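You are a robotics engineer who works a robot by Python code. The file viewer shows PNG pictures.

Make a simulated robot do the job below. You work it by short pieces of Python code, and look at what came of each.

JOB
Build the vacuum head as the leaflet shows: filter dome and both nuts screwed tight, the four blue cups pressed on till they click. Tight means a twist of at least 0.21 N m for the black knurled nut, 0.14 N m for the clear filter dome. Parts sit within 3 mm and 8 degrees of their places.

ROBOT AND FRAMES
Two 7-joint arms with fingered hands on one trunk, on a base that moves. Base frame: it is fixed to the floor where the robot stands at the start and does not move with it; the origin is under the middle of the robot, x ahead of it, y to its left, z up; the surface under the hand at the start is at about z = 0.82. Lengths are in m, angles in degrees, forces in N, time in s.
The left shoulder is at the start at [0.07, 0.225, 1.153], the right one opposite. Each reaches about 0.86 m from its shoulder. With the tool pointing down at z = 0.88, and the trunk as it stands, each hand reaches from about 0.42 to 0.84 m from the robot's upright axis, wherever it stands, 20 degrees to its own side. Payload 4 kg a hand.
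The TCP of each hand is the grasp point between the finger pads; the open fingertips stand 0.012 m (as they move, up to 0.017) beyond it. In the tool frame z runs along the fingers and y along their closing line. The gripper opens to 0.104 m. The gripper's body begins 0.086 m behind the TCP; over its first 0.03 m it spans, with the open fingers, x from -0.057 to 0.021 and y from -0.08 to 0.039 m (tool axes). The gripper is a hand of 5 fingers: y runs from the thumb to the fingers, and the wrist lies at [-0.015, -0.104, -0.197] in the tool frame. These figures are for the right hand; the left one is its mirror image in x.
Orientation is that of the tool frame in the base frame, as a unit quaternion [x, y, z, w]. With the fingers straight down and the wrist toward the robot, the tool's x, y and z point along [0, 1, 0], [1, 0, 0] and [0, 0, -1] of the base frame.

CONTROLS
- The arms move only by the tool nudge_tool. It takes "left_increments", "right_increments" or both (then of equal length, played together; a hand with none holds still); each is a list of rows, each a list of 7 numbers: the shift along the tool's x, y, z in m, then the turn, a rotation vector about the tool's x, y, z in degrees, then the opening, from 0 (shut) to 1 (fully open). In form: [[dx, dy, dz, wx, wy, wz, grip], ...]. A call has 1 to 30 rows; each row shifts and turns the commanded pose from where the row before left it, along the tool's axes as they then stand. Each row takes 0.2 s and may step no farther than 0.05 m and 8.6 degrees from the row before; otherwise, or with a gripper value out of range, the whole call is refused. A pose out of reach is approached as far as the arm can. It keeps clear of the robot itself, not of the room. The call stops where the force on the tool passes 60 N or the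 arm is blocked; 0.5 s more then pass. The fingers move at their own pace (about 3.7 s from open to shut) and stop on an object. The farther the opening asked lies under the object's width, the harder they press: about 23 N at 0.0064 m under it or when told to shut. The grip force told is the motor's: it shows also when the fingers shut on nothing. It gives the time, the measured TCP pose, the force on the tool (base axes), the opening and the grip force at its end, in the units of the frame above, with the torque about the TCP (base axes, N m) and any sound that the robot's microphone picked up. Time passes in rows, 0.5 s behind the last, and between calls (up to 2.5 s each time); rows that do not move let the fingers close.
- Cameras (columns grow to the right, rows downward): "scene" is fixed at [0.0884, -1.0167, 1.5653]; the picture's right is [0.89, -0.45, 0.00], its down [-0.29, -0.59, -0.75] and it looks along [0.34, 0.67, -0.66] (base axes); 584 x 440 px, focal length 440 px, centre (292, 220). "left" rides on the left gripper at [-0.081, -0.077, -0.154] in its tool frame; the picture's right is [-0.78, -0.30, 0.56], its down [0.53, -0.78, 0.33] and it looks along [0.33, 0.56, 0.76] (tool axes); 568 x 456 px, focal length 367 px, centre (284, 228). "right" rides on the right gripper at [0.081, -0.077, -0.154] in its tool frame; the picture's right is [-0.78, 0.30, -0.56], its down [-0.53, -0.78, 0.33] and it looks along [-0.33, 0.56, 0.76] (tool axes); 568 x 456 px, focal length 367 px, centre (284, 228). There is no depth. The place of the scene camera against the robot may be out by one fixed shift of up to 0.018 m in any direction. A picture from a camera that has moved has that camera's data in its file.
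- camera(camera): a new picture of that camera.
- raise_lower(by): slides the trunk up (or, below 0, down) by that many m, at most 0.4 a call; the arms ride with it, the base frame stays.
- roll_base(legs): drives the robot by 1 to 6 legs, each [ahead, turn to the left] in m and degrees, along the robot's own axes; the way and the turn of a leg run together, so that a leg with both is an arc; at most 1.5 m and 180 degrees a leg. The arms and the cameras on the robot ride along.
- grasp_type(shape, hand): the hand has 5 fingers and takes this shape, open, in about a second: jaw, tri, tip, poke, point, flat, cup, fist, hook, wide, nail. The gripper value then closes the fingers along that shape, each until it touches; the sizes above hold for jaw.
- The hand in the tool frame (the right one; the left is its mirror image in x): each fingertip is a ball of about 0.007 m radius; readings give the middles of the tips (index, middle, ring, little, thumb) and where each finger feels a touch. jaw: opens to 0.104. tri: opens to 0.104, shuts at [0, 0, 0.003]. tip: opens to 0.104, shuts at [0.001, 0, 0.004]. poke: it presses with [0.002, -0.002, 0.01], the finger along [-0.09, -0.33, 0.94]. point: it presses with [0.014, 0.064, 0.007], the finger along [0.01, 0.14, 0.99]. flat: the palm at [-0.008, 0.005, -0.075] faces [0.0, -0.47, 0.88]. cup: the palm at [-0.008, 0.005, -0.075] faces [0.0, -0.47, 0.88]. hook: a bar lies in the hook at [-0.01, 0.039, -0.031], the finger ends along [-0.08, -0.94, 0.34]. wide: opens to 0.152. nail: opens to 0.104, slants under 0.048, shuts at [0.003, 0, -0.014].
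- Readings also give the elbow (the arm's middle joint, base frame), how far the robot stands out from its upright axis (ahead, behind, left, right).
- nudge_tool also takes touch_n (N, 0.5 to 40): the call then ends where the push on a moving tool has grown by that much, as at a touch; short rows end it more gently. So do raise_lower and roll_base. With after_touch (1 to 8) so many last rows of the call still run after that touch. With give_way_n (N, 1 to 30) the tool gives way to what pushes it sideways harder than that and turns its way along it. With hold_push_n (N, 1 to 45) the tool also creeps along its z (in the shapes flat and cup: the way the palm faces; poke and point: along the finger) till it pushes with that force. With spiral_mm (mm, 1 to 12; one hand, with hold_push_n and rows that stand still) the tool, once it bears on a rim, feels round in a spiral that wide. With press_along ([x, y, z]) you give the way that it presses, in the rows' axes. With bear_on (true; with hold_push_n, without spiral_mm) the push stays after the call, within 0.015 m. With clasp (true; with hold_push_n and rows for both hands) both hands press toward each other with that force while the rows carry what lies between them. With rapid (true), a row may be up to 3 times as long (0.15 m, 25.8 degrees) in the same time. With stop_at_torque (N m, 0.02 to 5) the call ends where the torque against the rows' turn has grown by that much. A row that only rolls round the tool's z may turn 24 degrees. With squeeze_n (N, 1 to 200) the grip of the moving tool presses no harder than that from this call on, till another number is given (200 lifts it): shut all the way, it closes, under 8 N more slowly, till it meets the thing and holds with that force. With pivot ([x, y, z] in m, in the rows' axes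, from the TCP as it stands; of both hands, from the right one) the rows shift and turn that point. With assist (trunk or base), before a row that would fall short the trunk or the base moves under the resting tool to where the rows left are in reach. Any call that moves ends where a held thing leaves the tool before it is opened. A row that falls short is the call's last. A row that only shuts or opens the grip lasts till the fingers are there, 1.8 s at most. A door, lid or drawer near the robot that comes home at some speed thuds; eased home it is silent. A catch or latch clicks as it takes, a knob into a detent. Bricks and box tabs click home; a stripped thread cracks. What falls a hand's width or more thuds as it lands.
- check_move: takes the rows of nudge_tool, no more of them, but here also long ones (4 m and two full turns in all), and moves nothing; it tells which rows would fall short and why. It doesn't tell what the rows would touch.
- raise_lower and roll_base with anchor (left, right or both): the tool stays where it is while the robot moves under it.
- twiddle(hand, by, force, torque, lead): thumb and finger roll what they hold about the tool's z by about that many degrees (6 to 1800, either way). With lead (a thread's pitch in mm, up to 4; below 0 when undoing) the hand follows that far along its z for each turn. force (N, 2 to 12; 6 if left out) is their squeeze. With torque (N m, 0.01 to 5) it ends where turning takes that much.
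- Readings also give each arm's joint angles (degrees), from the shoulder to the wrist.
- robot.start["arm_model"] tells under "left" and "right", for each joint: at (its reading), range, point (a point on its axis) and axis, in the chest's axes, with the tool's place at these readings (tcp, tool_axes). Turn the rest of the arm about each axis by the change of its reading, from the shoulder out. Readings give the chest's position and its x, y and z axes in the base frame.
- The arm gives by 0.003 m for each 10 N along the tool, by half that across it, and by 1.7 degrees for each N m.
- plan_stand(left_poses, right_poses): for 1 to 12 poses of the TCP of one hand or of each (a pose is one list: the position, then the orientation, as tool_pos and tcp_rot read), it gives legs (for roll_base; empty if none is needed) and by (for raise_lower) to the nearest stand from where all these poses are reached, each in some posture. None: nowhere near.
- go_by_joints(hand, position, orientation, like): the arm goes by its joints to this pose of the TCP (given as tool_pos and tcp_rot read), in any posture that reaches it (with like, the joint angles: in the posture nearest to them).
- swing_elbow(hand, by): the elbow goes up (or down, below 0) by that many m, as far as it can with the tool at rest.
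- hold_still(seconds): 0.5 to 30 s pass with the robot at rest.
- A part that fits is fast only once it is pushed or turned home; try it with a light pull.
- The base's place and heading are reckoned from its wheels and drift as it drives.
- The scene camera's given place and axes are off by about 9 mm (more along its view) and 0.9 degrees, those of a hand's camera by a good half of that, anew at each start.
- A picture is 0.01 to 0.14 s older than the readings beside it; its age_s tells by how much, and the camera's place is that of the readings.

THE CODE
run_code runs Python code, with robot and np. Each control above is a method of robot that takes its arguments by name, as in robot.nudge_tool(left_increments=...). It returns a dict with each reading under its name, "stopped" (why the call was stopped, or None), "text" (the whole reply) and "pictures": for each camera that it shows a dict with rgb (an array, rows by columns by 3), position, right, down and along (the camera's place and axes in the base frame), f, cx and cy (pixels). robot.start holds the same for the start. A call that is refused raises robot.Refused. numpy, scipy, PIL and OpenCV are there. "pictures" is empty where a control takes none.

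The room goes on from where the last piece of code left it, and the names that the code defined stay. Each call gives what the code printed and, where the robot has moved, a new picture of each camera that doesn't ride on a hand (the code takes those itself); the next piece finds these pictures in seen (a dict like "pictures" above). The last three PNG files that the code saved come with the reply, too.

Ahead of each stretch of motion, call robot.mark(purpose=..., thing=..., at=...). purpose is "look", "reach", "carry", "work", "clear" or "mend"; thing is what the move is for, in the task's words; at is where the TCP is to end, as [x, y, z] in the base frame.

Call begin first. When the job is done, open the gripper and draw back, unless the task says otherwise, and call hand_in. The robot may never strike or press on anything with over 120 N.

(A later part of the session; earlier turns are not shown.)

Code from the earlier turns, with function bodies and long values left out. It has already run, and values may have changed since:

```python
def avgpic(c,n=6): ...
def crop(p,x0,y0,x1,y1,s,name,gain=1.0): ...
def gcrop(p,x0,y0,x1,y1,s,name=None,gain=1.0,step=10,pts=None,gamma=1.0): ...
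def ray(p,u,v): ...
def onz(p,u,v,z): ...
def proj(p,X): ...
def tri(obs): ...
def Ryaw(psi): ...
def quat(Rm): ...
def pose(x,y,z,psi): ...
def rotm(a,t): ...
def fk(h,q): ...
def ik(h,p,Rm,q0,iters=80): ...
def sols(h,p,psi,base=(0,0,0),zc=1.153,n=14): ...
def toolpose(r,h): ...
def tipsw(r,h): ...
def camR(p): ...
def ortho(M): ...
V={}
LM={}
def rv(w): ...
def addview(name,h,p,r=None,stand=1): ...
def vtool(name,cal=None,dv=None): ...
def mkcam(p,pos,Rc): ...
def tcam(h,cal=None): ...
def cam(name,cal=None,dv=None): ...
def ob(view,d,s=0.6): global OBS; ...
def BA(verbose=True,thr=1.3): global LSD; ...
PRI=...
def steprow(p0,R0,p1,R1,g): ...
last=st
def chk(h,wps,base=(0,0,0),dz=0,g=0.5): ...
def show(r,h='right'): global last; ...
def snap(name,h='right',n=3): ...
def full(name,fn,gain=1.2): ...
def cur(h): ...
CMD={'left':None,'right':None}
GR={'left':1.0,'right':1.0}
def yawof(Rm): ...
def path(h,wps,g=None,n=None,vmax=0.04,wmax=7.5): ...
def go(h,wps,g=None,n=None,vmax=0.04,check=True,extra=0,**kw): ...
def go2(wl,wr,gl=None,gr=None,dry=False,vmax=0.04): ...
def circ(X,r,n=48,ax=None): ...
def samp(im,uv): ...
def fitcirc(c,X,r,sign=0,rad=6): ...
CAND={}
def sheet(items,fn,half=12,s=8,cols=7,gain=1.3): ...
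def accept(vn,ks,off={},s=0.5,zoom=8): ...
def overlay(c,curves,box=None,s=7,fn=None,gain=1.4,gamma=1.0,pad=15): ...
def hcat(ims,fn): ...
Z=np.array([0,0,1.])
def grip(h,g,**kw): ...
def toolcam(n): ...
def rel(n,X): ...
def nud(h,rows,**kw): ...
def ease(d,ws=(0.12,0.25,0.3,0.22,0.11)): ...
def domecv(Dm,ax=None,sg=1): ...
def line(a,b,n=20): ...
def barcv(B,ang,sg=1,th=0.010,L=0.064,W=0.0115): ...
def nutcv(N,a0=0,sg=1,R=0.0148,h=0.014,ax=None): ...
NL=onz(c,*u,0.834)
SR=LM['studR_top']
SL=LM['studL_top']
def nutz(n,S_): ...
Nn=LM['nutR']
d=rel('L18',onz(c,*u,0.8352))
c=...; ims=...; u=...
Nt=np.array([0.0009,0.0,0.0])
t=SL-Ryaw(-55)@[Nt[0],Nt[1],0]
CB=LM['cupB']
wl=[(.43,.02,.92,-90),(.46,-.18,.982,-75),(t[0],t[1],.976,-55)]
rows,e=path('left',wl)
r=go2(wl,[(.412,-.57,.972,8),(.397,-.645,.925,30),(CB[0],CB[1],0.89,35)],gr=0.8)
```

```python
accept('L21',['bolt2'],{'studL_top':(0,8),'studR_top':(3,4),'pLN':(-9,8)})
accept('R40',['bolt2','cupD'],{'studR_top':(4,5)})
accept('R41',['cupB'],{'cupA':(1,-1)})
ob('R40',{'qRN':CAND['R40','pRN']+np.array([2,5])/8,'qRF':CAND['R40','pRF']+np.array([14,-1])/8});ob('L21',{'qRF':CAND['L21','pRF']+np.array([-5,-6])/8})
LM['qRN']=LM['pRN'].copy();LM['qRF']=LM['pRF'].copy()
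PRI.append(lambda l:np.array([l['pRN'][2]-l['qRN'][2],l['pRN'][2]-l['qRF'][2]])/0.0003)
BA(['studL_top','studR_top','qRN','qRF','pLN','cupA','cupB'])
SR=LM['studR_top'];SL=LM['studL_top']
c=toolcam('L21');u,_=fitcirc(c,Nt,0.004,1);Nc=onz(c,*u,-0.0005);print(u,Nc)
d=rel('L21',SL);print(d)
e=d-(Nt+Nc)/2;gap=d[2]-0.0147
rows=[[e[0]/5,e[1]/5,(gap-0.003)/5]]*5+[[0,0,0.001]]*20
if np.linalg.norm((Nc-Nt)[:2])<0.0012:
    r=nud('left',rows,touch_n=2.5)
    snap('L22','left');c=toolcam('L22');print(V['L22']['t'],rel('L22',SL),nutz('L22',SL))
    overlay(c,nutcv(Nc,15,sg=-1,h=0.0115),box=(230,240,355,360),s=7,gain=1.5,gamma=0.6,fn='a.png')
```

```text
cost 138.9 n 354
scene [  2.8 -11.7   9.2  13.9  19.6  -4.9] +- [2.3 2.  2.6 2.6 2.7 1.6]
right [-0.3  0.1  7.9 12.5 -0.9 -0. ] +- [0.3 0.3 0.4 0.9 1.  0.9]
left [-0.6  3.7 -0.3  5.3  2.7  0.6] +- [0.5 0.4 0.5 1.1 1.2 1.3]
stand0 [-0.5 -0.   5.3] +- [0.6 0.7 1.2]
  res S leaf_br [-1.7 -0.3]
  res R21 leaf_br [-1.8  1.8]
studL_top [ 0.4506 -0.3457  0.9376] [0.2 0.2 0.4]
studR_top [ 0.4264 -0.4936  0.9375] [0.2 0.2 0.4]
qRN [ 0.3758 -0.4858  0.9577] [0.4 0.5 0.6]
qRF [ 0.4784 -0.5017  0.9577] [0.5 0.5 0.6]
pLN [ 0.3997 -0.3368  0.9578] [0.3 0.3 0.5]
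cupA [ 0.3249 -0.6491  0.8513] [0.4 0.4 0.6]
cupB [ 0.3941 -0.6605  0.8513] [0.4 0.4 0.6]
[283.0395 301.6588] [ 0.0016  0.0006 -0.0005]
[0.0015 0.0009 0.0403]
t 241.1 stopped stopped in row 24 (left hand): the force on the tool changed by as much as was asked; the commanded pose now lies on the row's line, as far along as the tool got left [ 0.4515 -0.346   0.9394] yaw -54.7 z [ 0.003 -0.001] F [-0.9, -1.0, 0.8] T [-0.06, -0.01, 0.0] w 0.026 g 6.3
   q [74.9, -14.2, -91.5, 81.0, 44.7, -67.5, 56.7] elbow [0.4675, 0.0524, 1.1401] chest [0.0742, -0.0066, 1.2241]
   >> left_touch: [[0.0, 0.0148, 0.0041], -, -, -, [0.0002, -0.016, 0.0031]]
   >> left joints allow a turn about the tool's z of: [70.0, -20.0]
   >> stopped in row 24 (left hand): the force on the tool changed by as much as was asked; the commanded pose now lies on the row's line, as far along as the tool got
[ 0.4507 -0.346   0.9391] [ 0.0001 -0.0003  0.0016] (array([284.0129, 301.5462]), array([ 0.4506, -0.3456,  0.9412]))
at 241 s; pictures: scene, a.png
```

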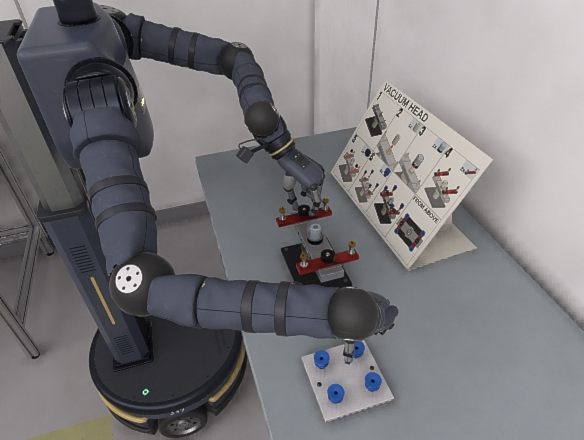

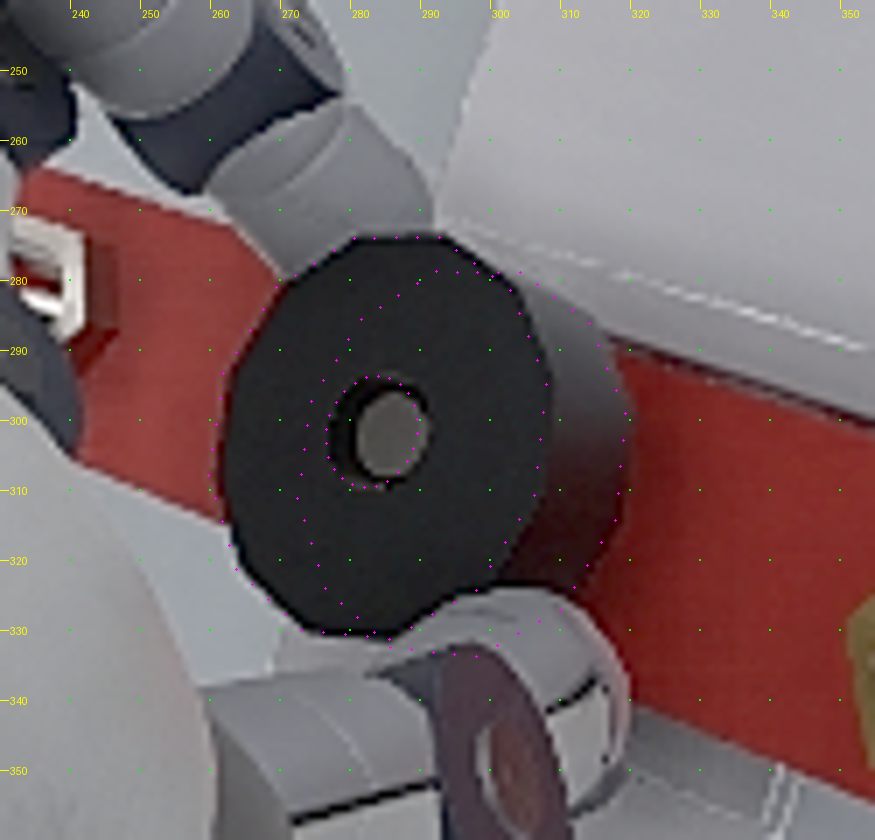

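```python
robot.mark(purpose='work',thing='left black knurled nut',at=[float(SL[0]),float(SL[1]),0.933])
r=robot.twiddle(hand='left',by=1150,force=8,torque=0.29,lead=2.2);show(r,'left');CMD['left']=None
snap('L23','left');print(V['L23']['t'],nutz('L23',SL))
overlay(toolcam('L23'),nutcv(Nc,15,sg=-1,h=0.0115),box=(200,220,385,380),s=6,gain=1.5,gamma=0.6,fn='a.png')
```

```text
t 318.4 stopped None left [ 0.4499 -0.3475  0.9356] yaw -103.9 z [0.008 0.003] F [0.0, 0.0, -0.9] T [-0.02, 0.02, 0.0] w 0.0321 g 0.1
   q [69.0, -13.2, -80.1, 67.9, 76.0, -59.8, -18.6] elbow [0.4601, 0.0613, 1.1164] chest [0.0745, -0.0065, 1.2242]
   >> left_mean force: [0.46, 0.06, 0.1]
   >> right_mean force: [-0.09, 0.06, 0.04]
   >> fingers rolled: 1131.0
   >> strokes: 29
[ 0.4503 -0.3475  0.9355] (array([286.8554, 305.167 ]), array([ 0.4509, -0.3454,  0.9361]))
at 318 s; pictures: scene, a.png
```

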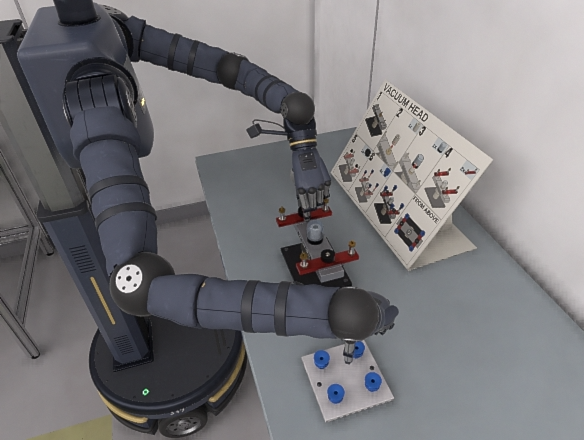

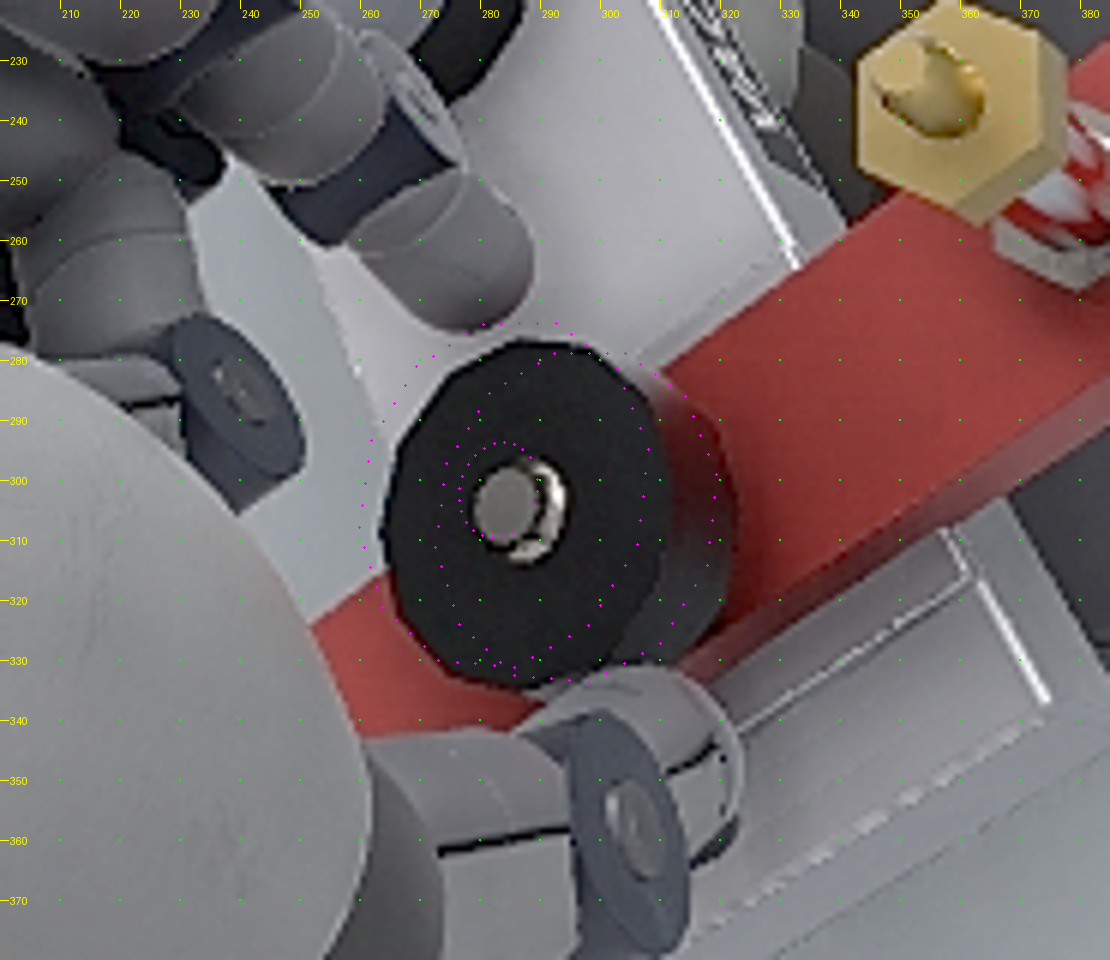

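```python
c=toolcam('L23');d=onz(c,286.8,305.2,0.0003);print(d,rel('L23',SL))
t=V['L23']['t']+V['L23']['R']@[-0.0002,-0.0017,0.003]
go('left',[(t[0],t[1],t[2],-54)],g=0.35)
snap('L24','left');c=toolcam('L24');u,_=fitcirc(c,[0,0,-0.002],0.0146,0,6);zt=V['L24']['t'][2]-0.9352;d=onz(c,*u,zt);print(d,V['L24']['t'])
if np.linalg.norm(d[:2])<0.003:
    r=nud('left',[[d[0],d[1],max(0,zt+0.0022),0,0,0,0.32],[0,0,0,0,0,0,0.15]],squeeze_n=20)
snap('L25','left')
hcat([overlay(toolcam(n),nutcv(Nc,15,sg=-1,h=0.0115),box=(220,240,355,360),s=5,gain=1.5,gamma=0.6) for n in['L24','L25']],'a.png')
```

```text
[ 0.0006 -0.0018  0.0003] [-0.0001 -0.0019 -0.002 ]
t 320.4 stopped None left [ 0.4507 -0.3468  0.9319] yaw -53.7 z [ 0.004 -0.005] F [-0.4, 0.4, -0.8] T [0.0, 0.02, -0.01] w 0.0341 g 0.2
   q [70.5, -14.2, -88.5, 80.9, 40.4, -69.8, 54.9] elbow [0.4581, 0.0529, 1.1191] chest [0.0746, -0.0065, 1.2241]
   >> left joints allow a turn about the tool's z of: [70.0, -20.0]
[ 0.0002 -0.0002 -0.0039] [ 0.4508 -0.3462  0.9313]
t 321.9 stopped None left [ 0.4523 -0.344   0.932 ] yaw -53.6 z [ 0.006 -0.004] F [3.2, 1.6, 0.1] T [-0.02, -0.04, 0.18] w 0.022 g 19.5
   q [70.5, -14.1, -88.5, 80.9, 40.3, -70.0, 55.1] elbow [0.4581, 0.0529, 1.1191] chest [0.0751, -0.006, 1.2242]
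   >> left_touch: [[-0.0043, 0.0138, 0.0036], -, -, -, [-0.0007, -0.0146, 0.0034]]
   >> left joints allow a turn about the tool's z of: [70.0, -20.0]
at 322 s; pictures: scene, a.png
```

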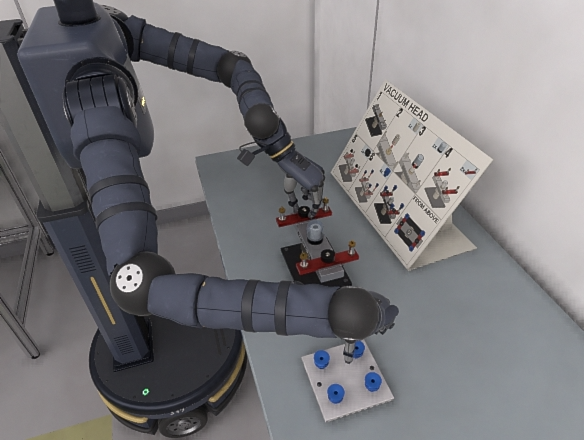

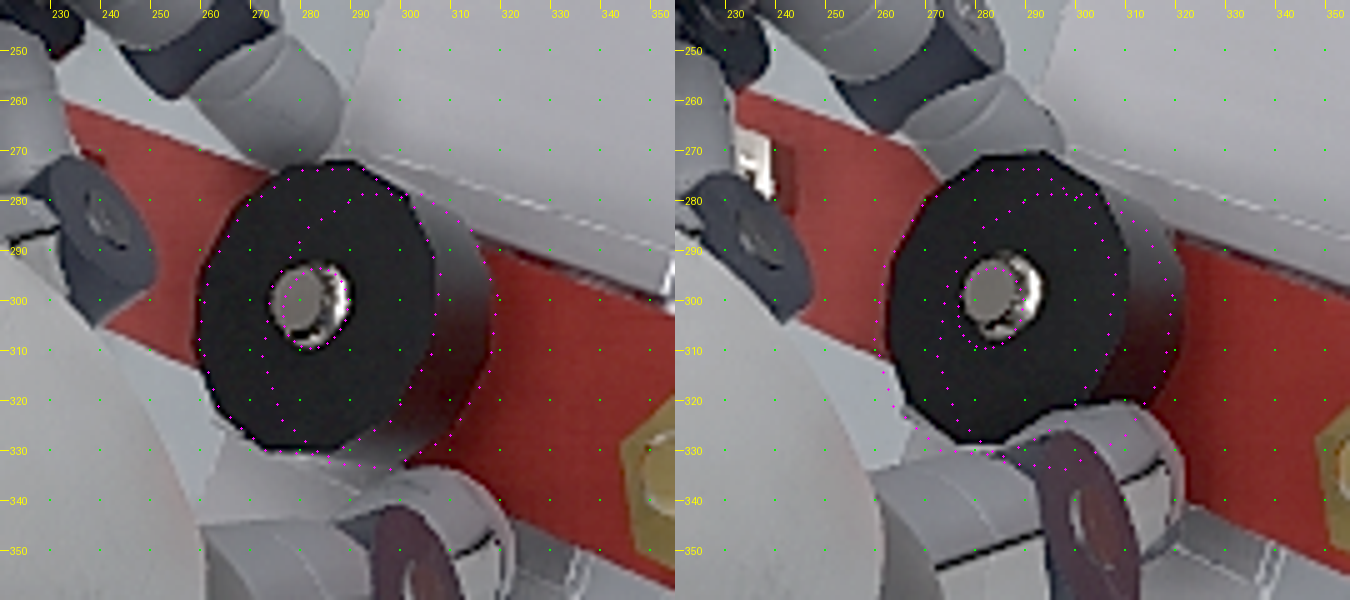

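```python
def nutang(n,S_):
    c=cam(n);X=S_*[1,1,0]+0.9352*Z;u,_=fitcirc(c,X,0.0146,0,6);X=onz(c,*u,0.9352)
    im=c['rgb'].astype(np.float32);th=np.radians(np.arange(0,360,1.5));rr=np.arange(0.0128,0.0165,0.00005)
    pts=X+np.stack([np.outer(np.cos(th),rr),np.outer(np.sin(th),rr),0*np.outer(th,rr)],-1)
    g=samp(im,proj(c,pts)).mean(-1);lo=g[:,:8].mean(1);hi=g[:,-8:].mean(1);ok=hi-lo>30
    e=rr[0]+0.00005*(1-np.clip((g-lo[:,None])/(hi-lo+1e-6)[:,None],0,1)).sum(1)
    A=np.stack([np.ones_like(th),np.cos(th),np.sin(th),np.cos(2*th),np.sin(2*th),np.cos(12*th),np.sin(12*th)],1)
    k=np.linalg.lstsq(A[ok],e[ok],rcond=None)[0]
    return round(np.degrees(np.arctan2(k[6],k[5]))/12%30,1),round(np.hypot(k[5],k[6])*1000,2)
print([nutang(n,SL) for n in['L23','L24','L25']])
r=nud('left',[[0,0,0,0,0,2.0]]*30,stop_at_torque=0.1)
snap('L26','left');print(nutang('L26',SL))
hcat([overlay(toolcam(n),nutcv(Nc,15,sg=-1,h=0.0115),box=(220,240,355,360),s=5,gain=1.5,gamma=0.6) for n in['L25','L26']],'a.png')
```

```text
[(np.float64(26.1), np.float64(0.19)), (np.float64(26.2), np.float64(0.21)), (np.float64(25.9), np.float64(0.23))]
t 326.8 stopped stopped in row 20 (left hand): the torque grew by the amount asked; the commanded pose is now the measured one left [ 0.4419 -0.3471  0.9314] yaw -90.6 z [ 0.002 -0.01 ] F [-11.4, 1.2, -0.5] T [-0.03, 0.04, 0.12] w 0.0189 g 15.3
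   q [71.8, -11.0, -86.8, 75.2, 67.5, -54.4, 5.8] elbow [0.4715, 0.0693, 1.1243] chest [0.0747, -0.0067, 1.2237]
   >> left_touch: [[0.0001, 0.0101, 0.0027], -, -, -, [0.0025, -0.0151, 0.0022]]
   >> left joints allow a turn about the tool's z of: [40.0, -50.0]
   >> stopped in row 20 (left hand): the torque grew by the amount asked; the commanded pose is now the measured one
(np.float64(21.8), np.float64(0.11))
at 327 s; pictures: scene, a.png
```

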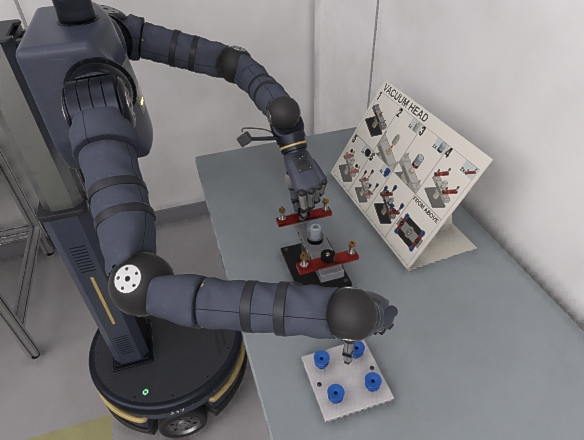

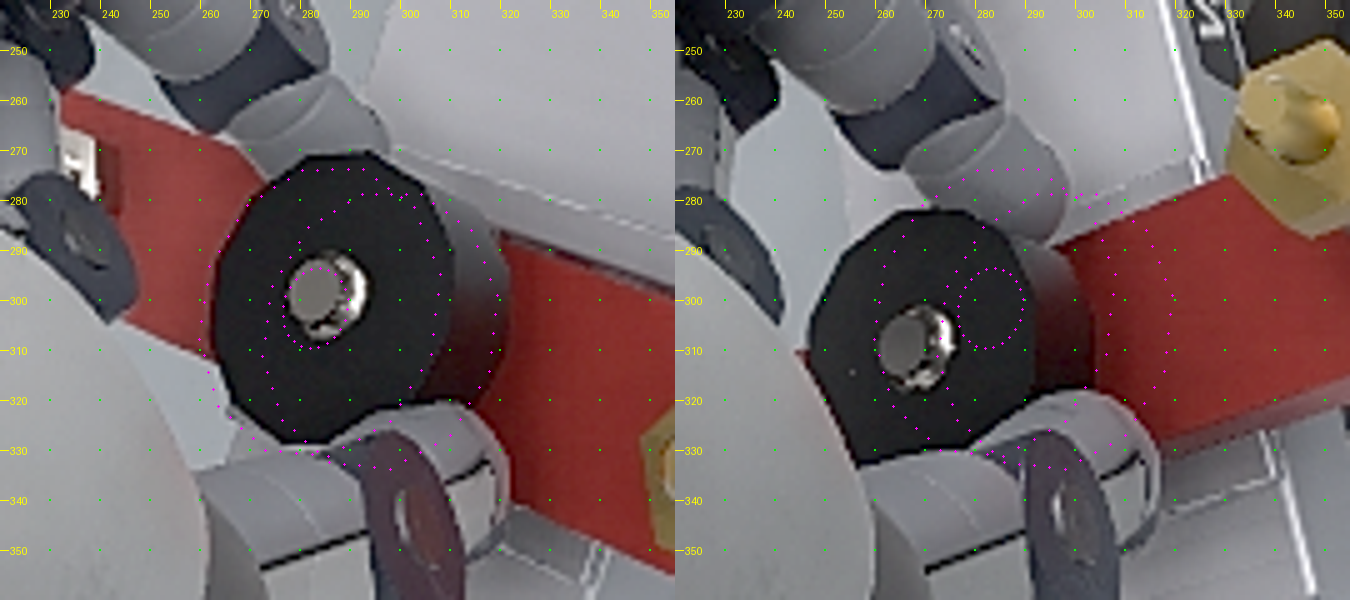

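```python
robot.mark(purpose='mend',thing='left black knurled nut',at=[float(SL[0]),float(SL[1]),0.9325])
CMD['left']=None
rows,e=path('left',[(0.447,-0.3462,0.932,-84),(0.4497,-0.3455,0.9325,-50)],g=0.35)
r=robot.nudge_tool(left_increments=[[0,0,0,0,0,0,0.35]]+rows,squeeze_n=12);show(r,'left');GR['left']=0.35
snap('L27','left');c=toolcam('L27');u,_=fitcirc(c,[0,0,-0.002],0.0146,0,8);zt=V['L27']['t'][2]-0.9352;d=onz(c,*u,zt);print(d,V['L27']['t'],nutang('L27',SL))
overlay(toolcam('L27'),nutcv(Nc,15,sg=-1,h=0.0115),box=(200,220,385,380),s=5,gain=1.5,gamma=0.6,fn='a.png')
```

```text
t 330.5 stopped None left [ 0.4564 -0.3441  0.9332] yaw -50.0 z [ 0.005 -0.007] F [-1.1, 0.5, 0.5] T [0.01, 0.0, -0.02] w 0.0344 g 0.0
   q [70.6, -14.7, -88.6, 80.3, 39.2, -71.6, 58.5] elbow [0.4557, 0.0517, 1.1182] chest [0.075, -0.0081, 1.2233]
   >> left joints allow a turn about the tool's z of: [80.0, -10.0]
[-0.0037 -0.0025 -0.0021] [ 0.4564 -0.3446  0.9331] (np.float64(22.6), np.float64(0.2))
at 330 s; pictures: scene, a.png
```

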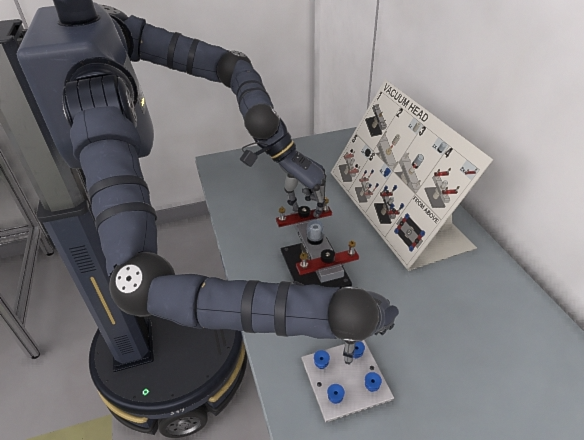

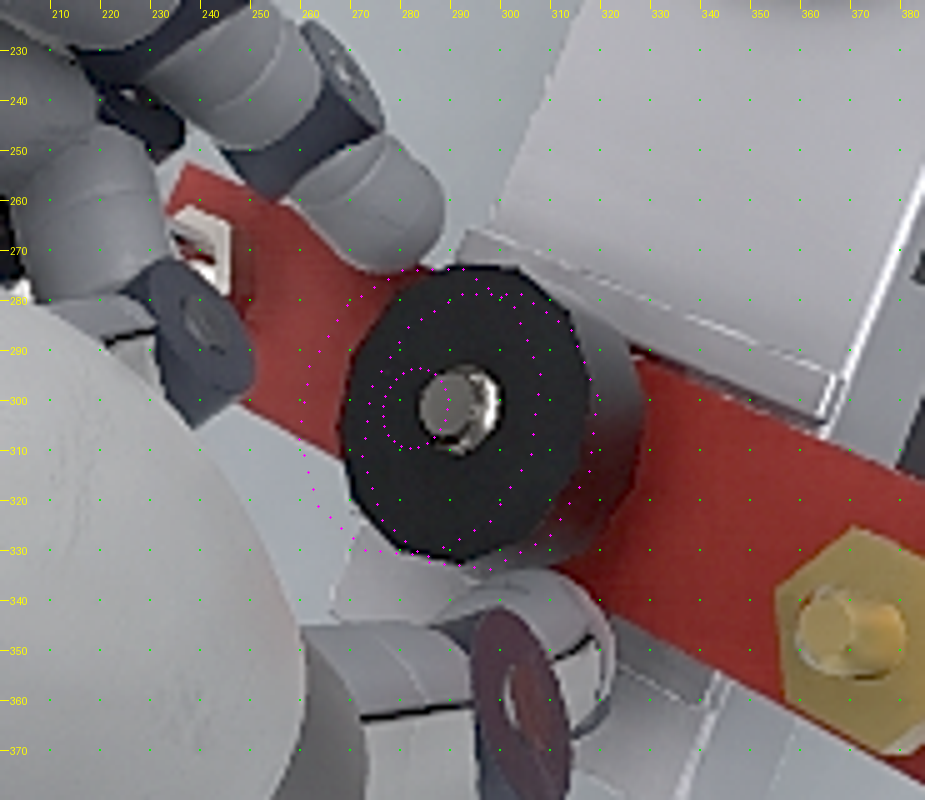

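```python
r=nud('left',[[-0.002,-0.0012,0.0003]]*2)
snap('L28','left');c=toolcam('L28');u,_=fitcirc(c,[0,0,-0.002],0.0146,0,8);zt=V['L28']['t'][2]-0.9352;d=onz(c,*u,zt);print(d,V['L28']['t'])
if np.linalg.norm(d[:2])<0.0018:
    robot.mark(purpose='work',thing='left black knurled nut',at=[float(SL[0]),float(SL[1]),0.9325])
    r=robot.twiddle(hand='left',by=360,force=8,torque=0.28,lead=0.4);show(r,'left');CMD['left']=None
snap('L29','left');print(V['L29']['t'],nutz('L29',SL),nutang('L29',SL))
overlay(toolcam('L29'),nutcv(Nc,15,sg=-1,h=0.0115),box=(200,220,385,380),s=5,gain=1.5,gamma=0.6,fn='a.png')
```

```text
t 331.2 stopped None left [ 0.4514 -0.3464  0.9325] yaw -50.0 z [ 0.006 -0.004] F [-0.7, -0.3, 0.5] T [0.02, 0.01, -0.03] w 0.0344 g 0.0
   q [70.5, -15.1, -88.8, 80.5, 38.9, -72.0, 58.8] elbow [0.4549, 0.0474, 1.1199] chest [0.075, -0.0082, 1.2233]
   >> left joints allow a turn about the tool's z of: [80.0, -10.0]
[ 0.0005 -0.0006 -0.0026] [ 0.4507 -0.3464  0.9326]
t 362.4 stopped the twist at the wrist rose to the torque asked for left [ 0.4533 -0.3466  0.9357] yaw -113.7 z [ 0.005 -0.003] F [0.1, -0.3, 0.2] T [-0.01, 0.0, -0.02] w 0.0314 g 0.0
   q [70.1, -15.0, -79.8, 61.6, 85.4, -61.9, -34.2] elbow [0.4584, 0.0483, 1.1177] chest [0.075, -0.0081, 1.2233]
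   >> left_mean force: [-0.12, 0.31, 0.0]
   >> right_mean force: [0.06, 0.02, -0.05]
   >> fingers rolled: 202.0
   >> strokes: 8
[ 0.4532 -0.3468  0.9357] (array([290.3849, 299.3545]), array([ 0.4509, -0.3455,  0.9358])) (np.float64(18.5), np.float64(0.2))
at 362 s; pictures: scene, a.png
```

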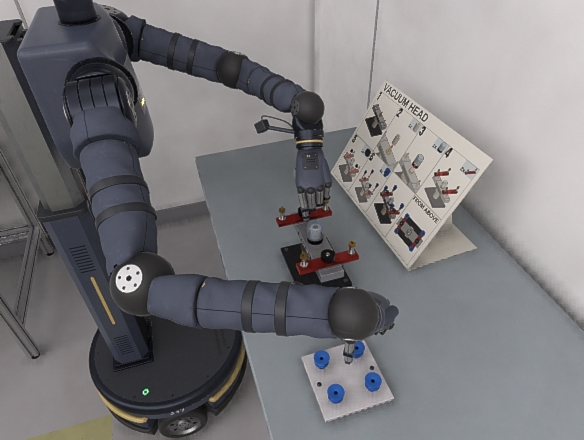

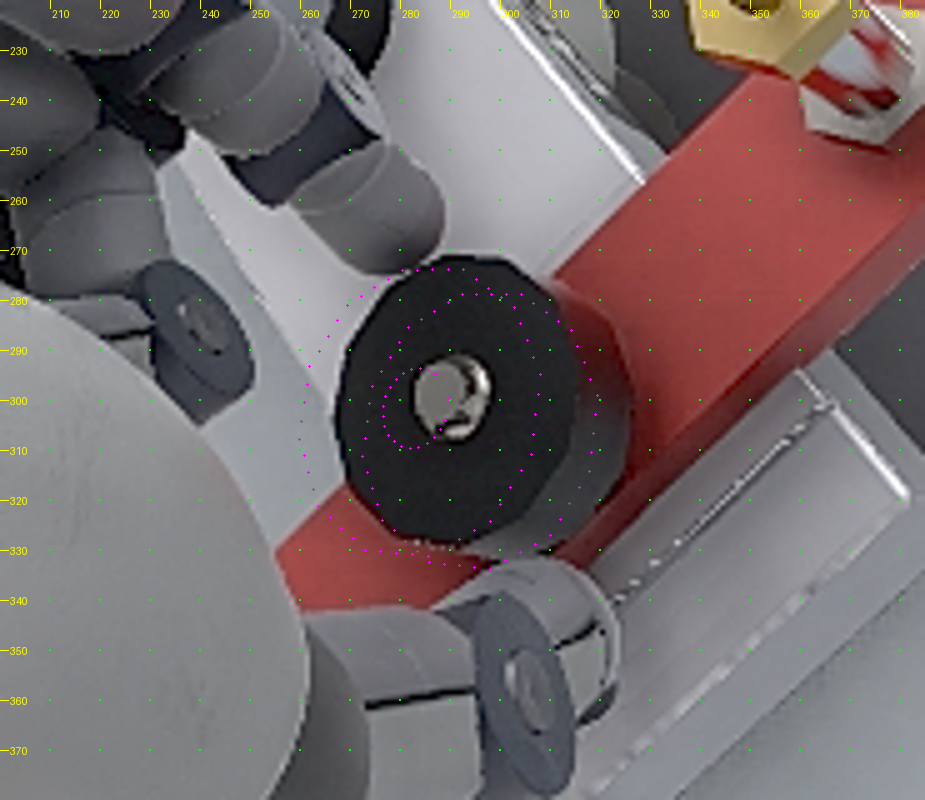

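```python
def cupcv(C,sg=1,ax=None):
    a=Z*sg if ax is None else ax[:,2]*sg
    return [circ(C+dz*a,r_,n,ax=ax) for dz,r_,n in[(0,0.0032,16),(0.0025,0.015,48),(-0.004,0.013,36),(-0.011,0.0125,36),(-0.0235,0.008,30)]]
CA=LM['cupA'];CB=LM['cupB']
hcat([overlay(cam('L12'),cupcv(CA),s=16,gain=1.5,gamma=0.7,pad=5),overlay(cam('R41'),cupcv(CB),s=9,gain=1.5,gamma=0.7,pad=5)],'a.png')
hcat([overlay(cam('R40'),cupcv(LM['cupD']),s=14,gain=1.5,gamma=0.7,pad=5),gcrop(cam('R16'),372,98,408,134,16,gain=1.5,gamma=0.6)],'b.png')
```

```text
at 362 s; pictures: a.png, b.png
```

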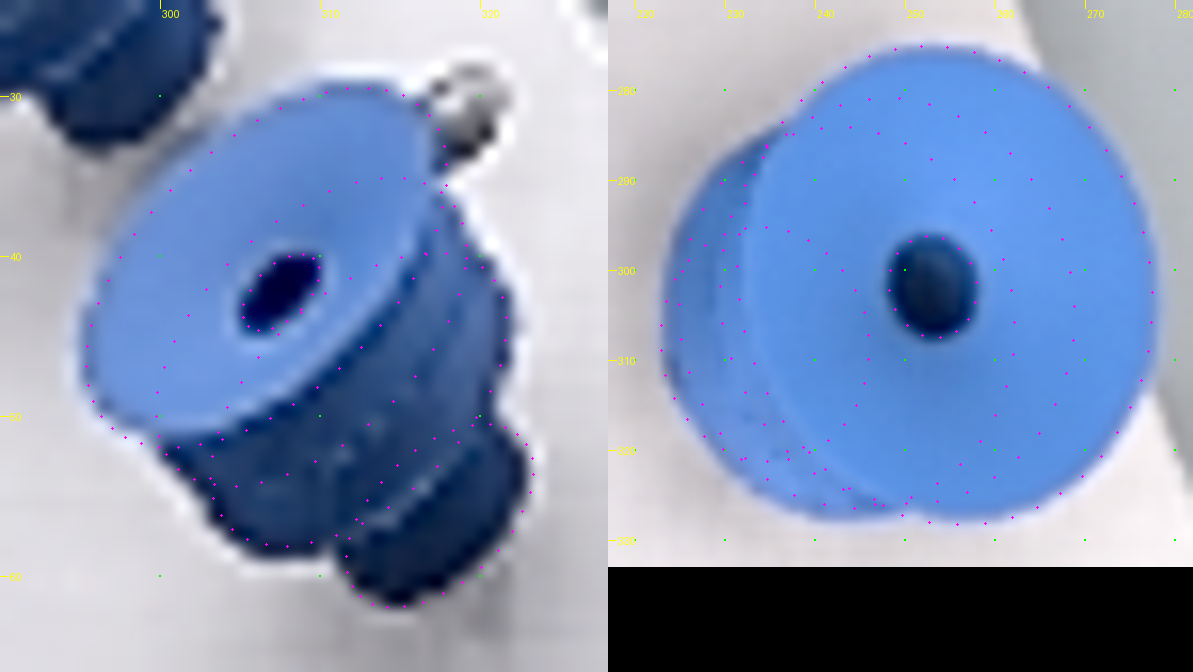

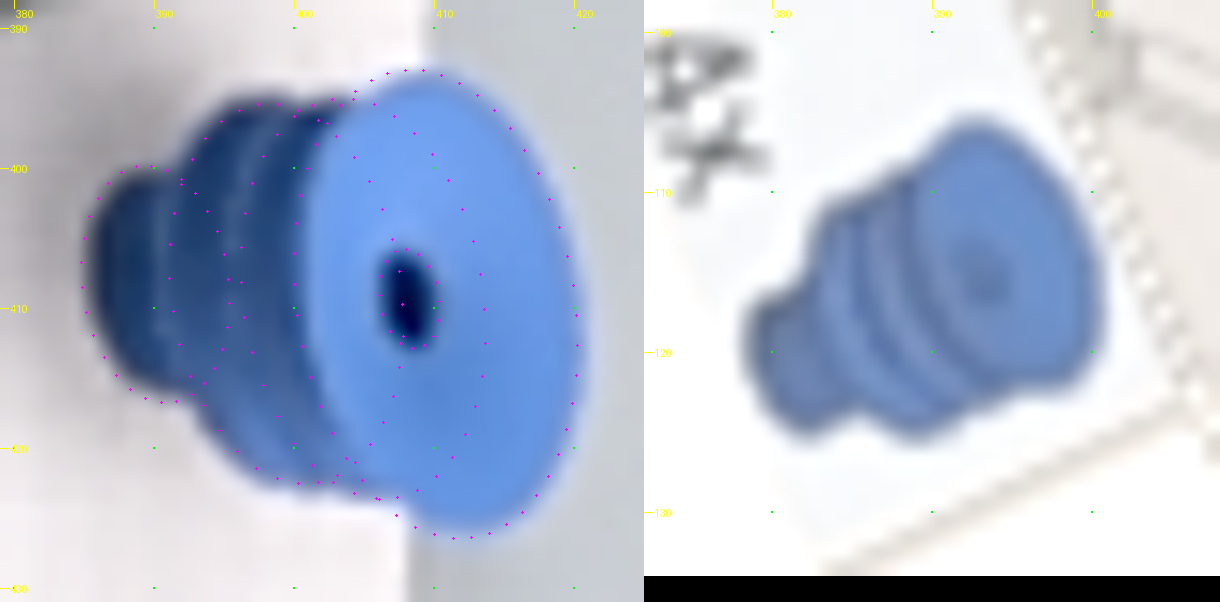

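```python
robot.mark(purpose='clear',thing='left black knurled nut',at=[0.53,-0.17,1.0])
go('left',[(.455,-.342,.975,-113.7),(.49,-.26,1.0,-113.5),(.53,-.17,1.0,-113)],g=0.45)
snap('L30','left')
robot.mark(purpose='reach',thing='first blue cup',at=[float(CB[0]),float(CB[1]),0.847])
r=robot.grasp_type(shape='tri',hand='right');show(r);GR['right']=1.0
def seecup(n,C):
    c=cam(n);u,q=fitcirc(c,C,0.0032,1,10);X=onz(c,*u,C[2]);col=samp(c['rgb'].astype(np.float32),proj(c,circ(X,0.007,12))).mean(0)
    ok=col[2]>col[0]+40;print('cup',X,rel(n,X),'blue' if ok else 'NOT FOUND');assert ok
    return X,rel(n,X)
snap('R42');X,d=seecup('R42',CB)
r=nud('right',[w+[0,0,0,0.42] for w in ease([d[0],d[1]-0.0015,d[2]+0.0043],(0.02,0.04,0.06,0.08,0.1,0.13,0.16,0.17,0.14,0.07,0.03))])
snap('R43');X,d=seecup('R43',CB);print(V['R43']['t'])
overlay(cam('R43'),cupcv(X),box=(220,205,365,385),s=5,gain=1.5,gamma=0.8,fn='a.png');full('L30','b.png',1.5)
```

```text
t 364.6 stopped None left [ 0.532  -0.171   1.0012] yaw -113.1 z [-0.002 -0.002] F [-0.1, 0.0, 0.5] T [0.02, 0.01, 0.01] w 0.0436 g 0.1
   q [80.0, 16.0, -80.8, 86.4, 102.1, -65.3, -37.8] elbow [0.5089, 0.2212, 1.1718] chest [0.075, -0.0082, 1.2231]
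   >> left joints allow a turn about the tool's z of: [110.0, -200.0]
t 365.5 stopped None right [ 0.3954 -0.6612  0.8885] yaw 35.2 z [-0.002 -0.004] F [1.1, 0.1, -0.1] T [0.03, 0.0, 0.0] w 0.1006 g 0.0
   q [2.2, 62.7, 14.5, 67.6, 93.4, -81.9, -72.9] elbow [0.0805, -0.5383, 1.0766] chest [0.075, -0.008, 1.2231]
cup [ 0.3933 -0.6606  0.8513] [ 0.0018 -0.0006  0.0376] blue
t 369.2 stopped None right [ 0.3945 -0.6601  0.8473] yaw 35.2 z [-0.002 -0.004] F [-0.2, 0.2, -0.3] T [0.0, 0.01, -0.03] w 0.0443 g 0.1
   q [3.0, 59.5, 12.4, 63.6, 91.8, -79.5, -77.4] elbow [0.0849, -0.5251, 1.0591] chest [0.0751, -0.008, 1.2231]
   >> right joints allow a turn about the tool's z of: [170.0, -90.0]
cup [ 0.3948 -0.6597  0.8513] [ 0.0001  0.0021 -0.0037] blue
[ 0.3932 -0.661   0.8476]
at 369 s; pictures: scene, a.png, b.png
```

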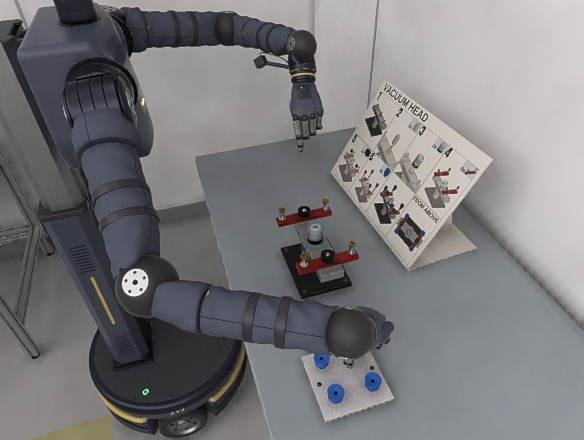

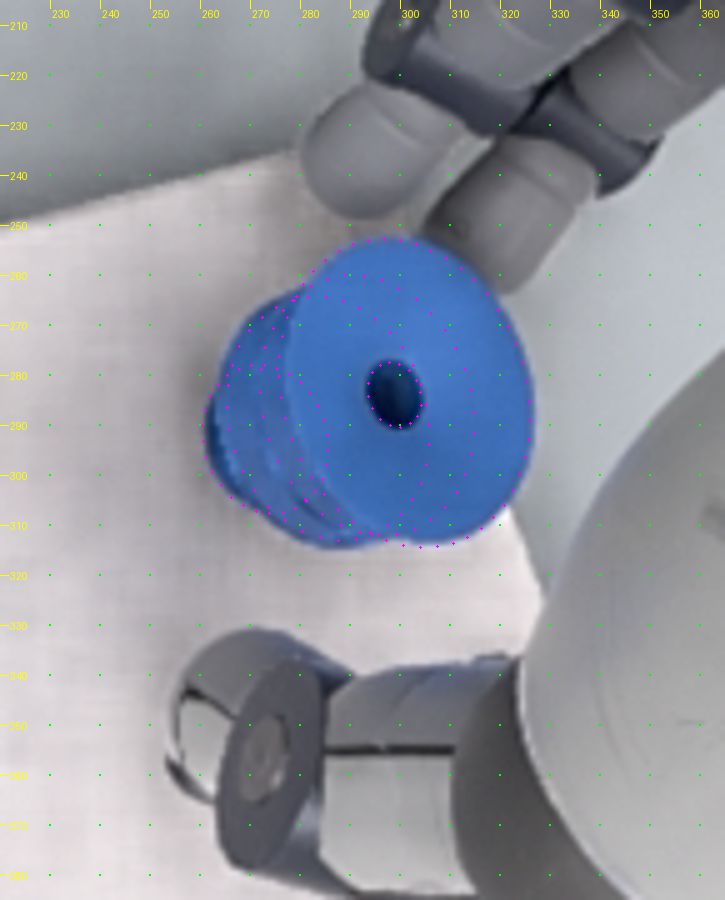

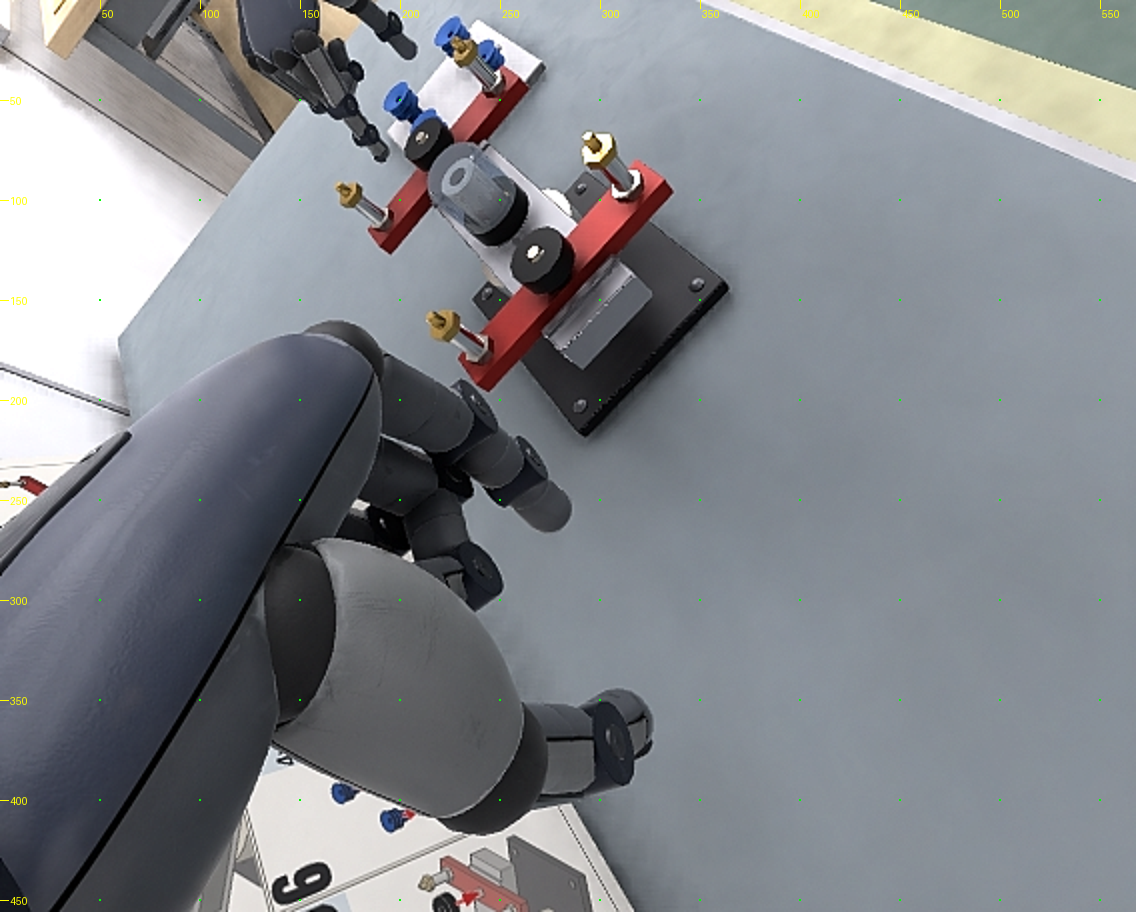

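```python
Ct0=d.copy()
grip('right',0.14,squeeze_n=18)
snap('R44')
LM['qLF']=2*SL-LM['pLN'];LM['qLF'][2]=LM['pLN'][2];LM['qLN']=LM['pLN'].copy()
robot.mark(purpose='carry',thing='first blue cup',at=[float(LM['qLF'][0]),float(LM['qLF'][1]),0.969])
if last['right_width']>0.015:
    r=nud('right',[[0,0,-0.003],[0,0,-0.007],[0,0,-0.009],[0,0,-0.007]])
snap('R45');ims=[]
for n in['R44','R45']:
    c=toolcam(n);u,_=fitcirc(c,Ct0,0.0032,1);Ct=onz(c,*u,Ct0[2]);print(u,Ct,V[n]['t'])
    ims.append(overlay(c,cupcv(Ct,-1),box=(245,235,340,335),s=7,gain=1.5,gamma=0.7))
hcat(ims,'a.png')
sheet({'L30':['studL_top','studR_top','bolt1','bolt2','qLN','qLF','qRN','qRF'],'L29':['qLN','studL_top']},'c.png',half=14,cols=5)
```

```text
t 370.5 stopped None right [ 0.3945 -0.66    0.8474] yaw 35.2 z [-0.    -0.004] F [-0.2, 0.5, -0.1] T [-0.01, 0.01, -0.01] w 0.0218 g 18.4
   q [3.0, 59.5, 12.4, 63.7, 91.8, -79.5, -77.4] elbow [0.0849, -0.5251, 1.0591] chest [0.075, -0.008, 1.2231]
   >> left_mean force: [-0.1, -0.25, 0.18]
   >> right_mean force: [-0.07, 0.07, 0.26]
   >> right_touch: [[0.0066, 0.0128, 0.0033], [-0.0054, 0.0132, 0.0024], -, -, [-0.0008, -0.0128, 0.0026]]
   >> right joints allow a turn about the tool's z of: [170.0, -90.0]
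   tips [[0.0094, 0.0172, 0.0036], [-0.0078, 0.0165, 0.0029], [-0.0252, -0.0072, -0.0608], [-0.0354, -0.0081, -0.0669], [-0.0006, -0.0178, 0.002]]
t 371.7 stopped None right [ 0.3943 -0.6612  0.8739] yaw 35.2 z [-0.002 -0.004] F [0.6, 0.0, 0.0] T [0.01, -0.05, 0.01] w 0.021 g 12.5
   q [1.7, 61.3, 14.4, 66.8, 92.6, -81.1, -74.3] elbow [0.0818, -0.5316, 1.0699] chest [0.075, -0.008, 1.2231]
   >> right_touch: [[0.0059, 0.0124, 0.0029], [-0.0075, 0.0124, 0.0034], -, -, [-0.0007, -0.0141, 0.0024]]
   >> right joints allow a turn about the tool's z of: [160.0, -100.0]
[301.4185 285.835 ] [-0.0015  0.0019 -0.0037] [ 0.3932 -0.661   0.8478]
[301.2185 286.135 ] [-0.0014  0.0017 -0.0037] [ 0.3936 -0.6614  0.8739]
at 372 s; pictures: scene, a.png, c.png
```

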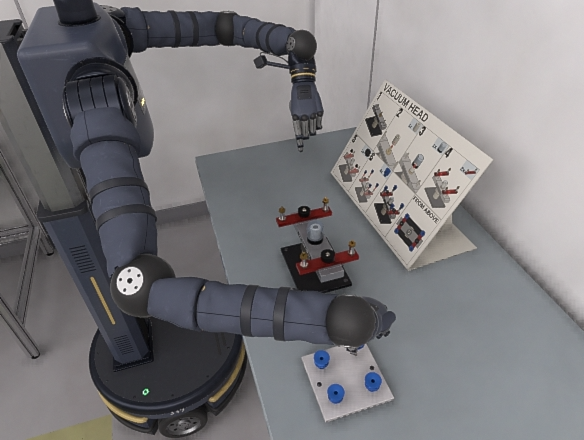

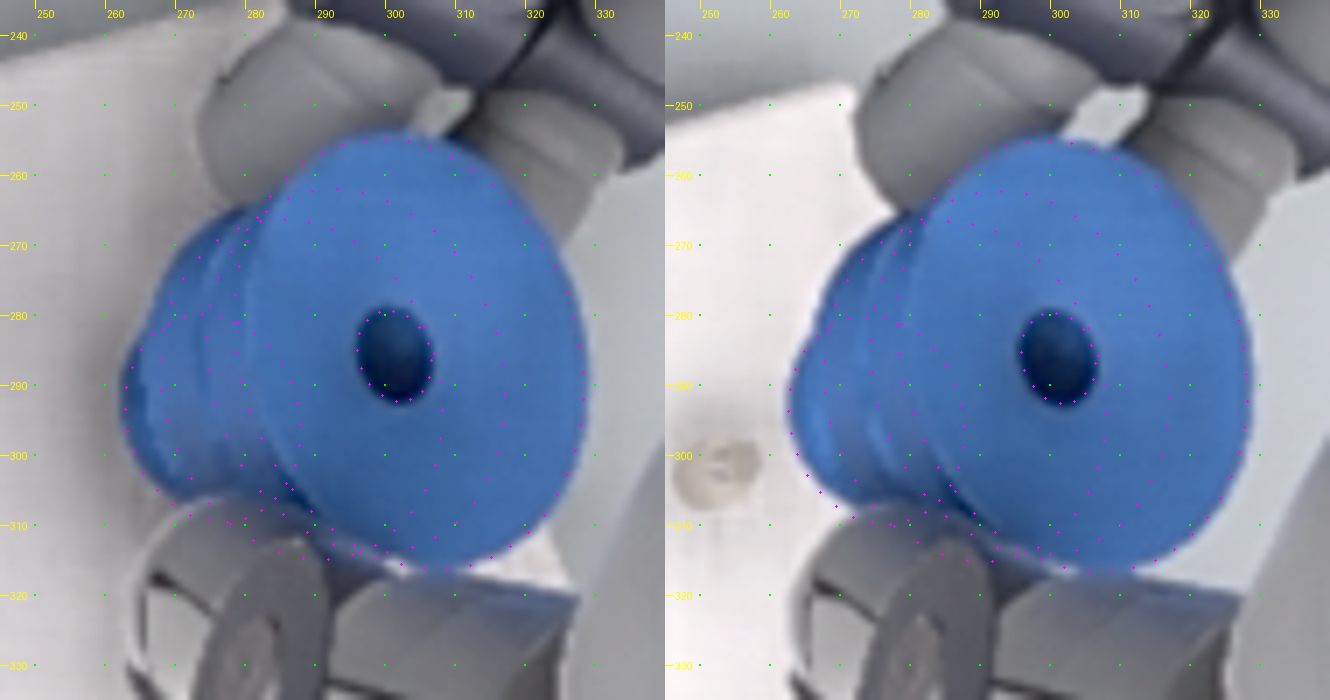

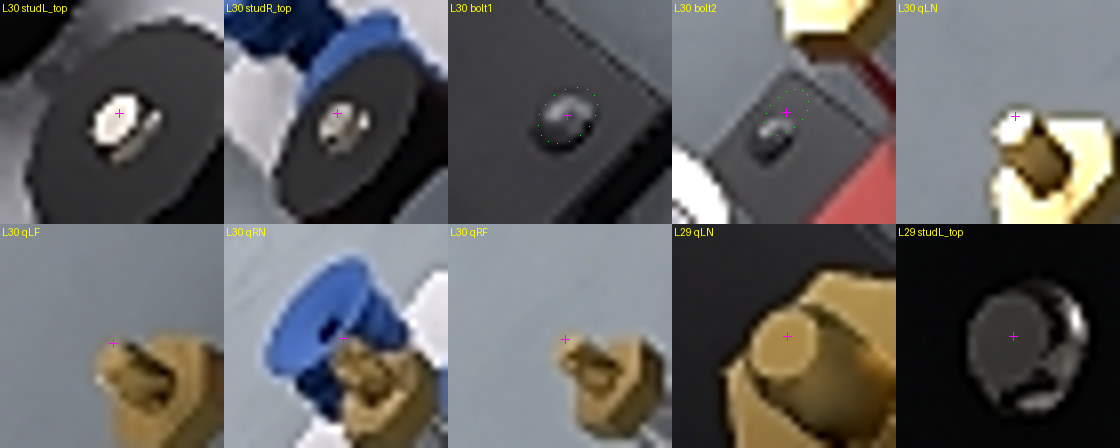

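```python
accept('L30',[],{'studL_top':(-4,4),'studR_top':(-2,7),'qLN':(-3,10),'qLF':(0,15),'qRF':(4,6)})
accept('L29',[],{'qLN':(-4,7),'studL_top':(-6,5)})
PRI.append(lambda l:np.array([l['pRN'][2]-l['qLN'][2],l['pRN'][2]-l['qLF'][2]])/0.0003)
def carry(Q,psi,via):
    t=Q-Ryaw(psi)@[Ct[0]/2,Ct[1],0]
    return go('right',via+[(t[0],t[1],0.996,psi)])
r=carry(LM['qLF'],40,[(.41,-.63,.935,35),(.46,-.52,.998,37)])
snap('R46');full('R46','a.png')
def neckfit(n,zt):
    c=toolcam(n);u,_=fitcirc(c,[0,0.0015,zt],0.0032,1,8);T=onz(c,*u,zt);B0=T+0.0235*Z
    im=c['rgb'].astype(np.float32);bl=(im[...,2]-im[...,0])/(im.sum(-1)+20);bl=np.repeat(bl[...,None],3,-1)
    th=np.radians(np.arange(-110,-14,4));D=np.c_[np.cos(th),np.sin(th),0*th];rr=np.arange(0.004,0.012,0.0001)
    g=samp(bl,proj(c,B0+D[:,None]*rr[None,:,None]))[...,0];lum=samp(im,proj(c,B0+D[:,None]*rr[None,:,None]))[...,0]
    lo=lum[:,10:18].mean(1);hi=lum[:,-15:].mean(1);e=rr[10]+0.0001*(1-np.clip((lum[:,10:]-lo[:,None])/(hi-lo)[:,None],0,1)).sum(1)
    return T,np.round(e*1000,1)
for n in['R43','R45','R46']: print(neckfit(n,Ct0[2]))
c=toolcam('R46');overlay(c,cupcv(Ct,-1),box=(215,235,340,345),s=8,gain=1.5,gamma=0.7,fn='b.png')
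sheet({'R46':['studL_top','studR_top','bolt1','bolt2','qLN','qLF','qRN','qRF','leaf_bl']},'c.png',half=14,cols=5)
```

```text
t 374.5 stopped None right [ 0.5003 -0.3549  0.9933] yaw 40.2 z [ 0.001 -0.003] F [0.0, -0.8, -0.1] T [0.0, 0.04, -0.01] w 0.0205 g 17.8
   q [26.6, 55.3, -14.4, 114.9, 77.5, -80.8, -16.4] elbow [0.1652, -0.5262, 1.0618] chest [0.0754, -0.0073, 1.2248]
   >> right_touch: [[0.0072, 0.013, 0.0022], [-0.0056, 0.0127, 0.0026], -, -, [-0.0012, -0.0129, 0.0019]]
   >> right joints allow a turn about the tool's z of: [80.0, -170.0]
(array([ 0.0001,  0.002 , -0.0037]), array([8.6, 8.4, 8.3, 8.3, 8.3, 8.3, 8.1, 8.1, 8.2, 8.3, 8.2, 8.3, 8.5, 8.6, 8.5, 8.5, 8.5, 8.4, 8.4, 8.3, 8.4, 8.4, 8.5, 8.5]))
(array([-0.0014,  0.0017, -0.0037]), array([7.5, 7.6, 7.5, 7.3, 7.1, 6.9, 7.2, 7.4, 7.5, 7.6, 7.6, 7.6, 7.6, 7.7, 7.8, 7.8, 7.8, 7.8, 7.9, 8.1, 8.1, 8.2, 8.2, 8.2]))
(array([-0.0013,  0.0017, -0.0037]), array([7.4, 7.3, 7.3, 7.4, 7.3, 7.1, 7.2, 7.4, 7.5, 7.5, 7.5, 7.6, 7.6, 7.6, 7.7, 7.9, 7.8, 7.9, 8.3, 8.2, 8.1, 8.3, 8.2, 8.2]))
at 375 s; pictures: scene, a.png, b.png, c.png
```

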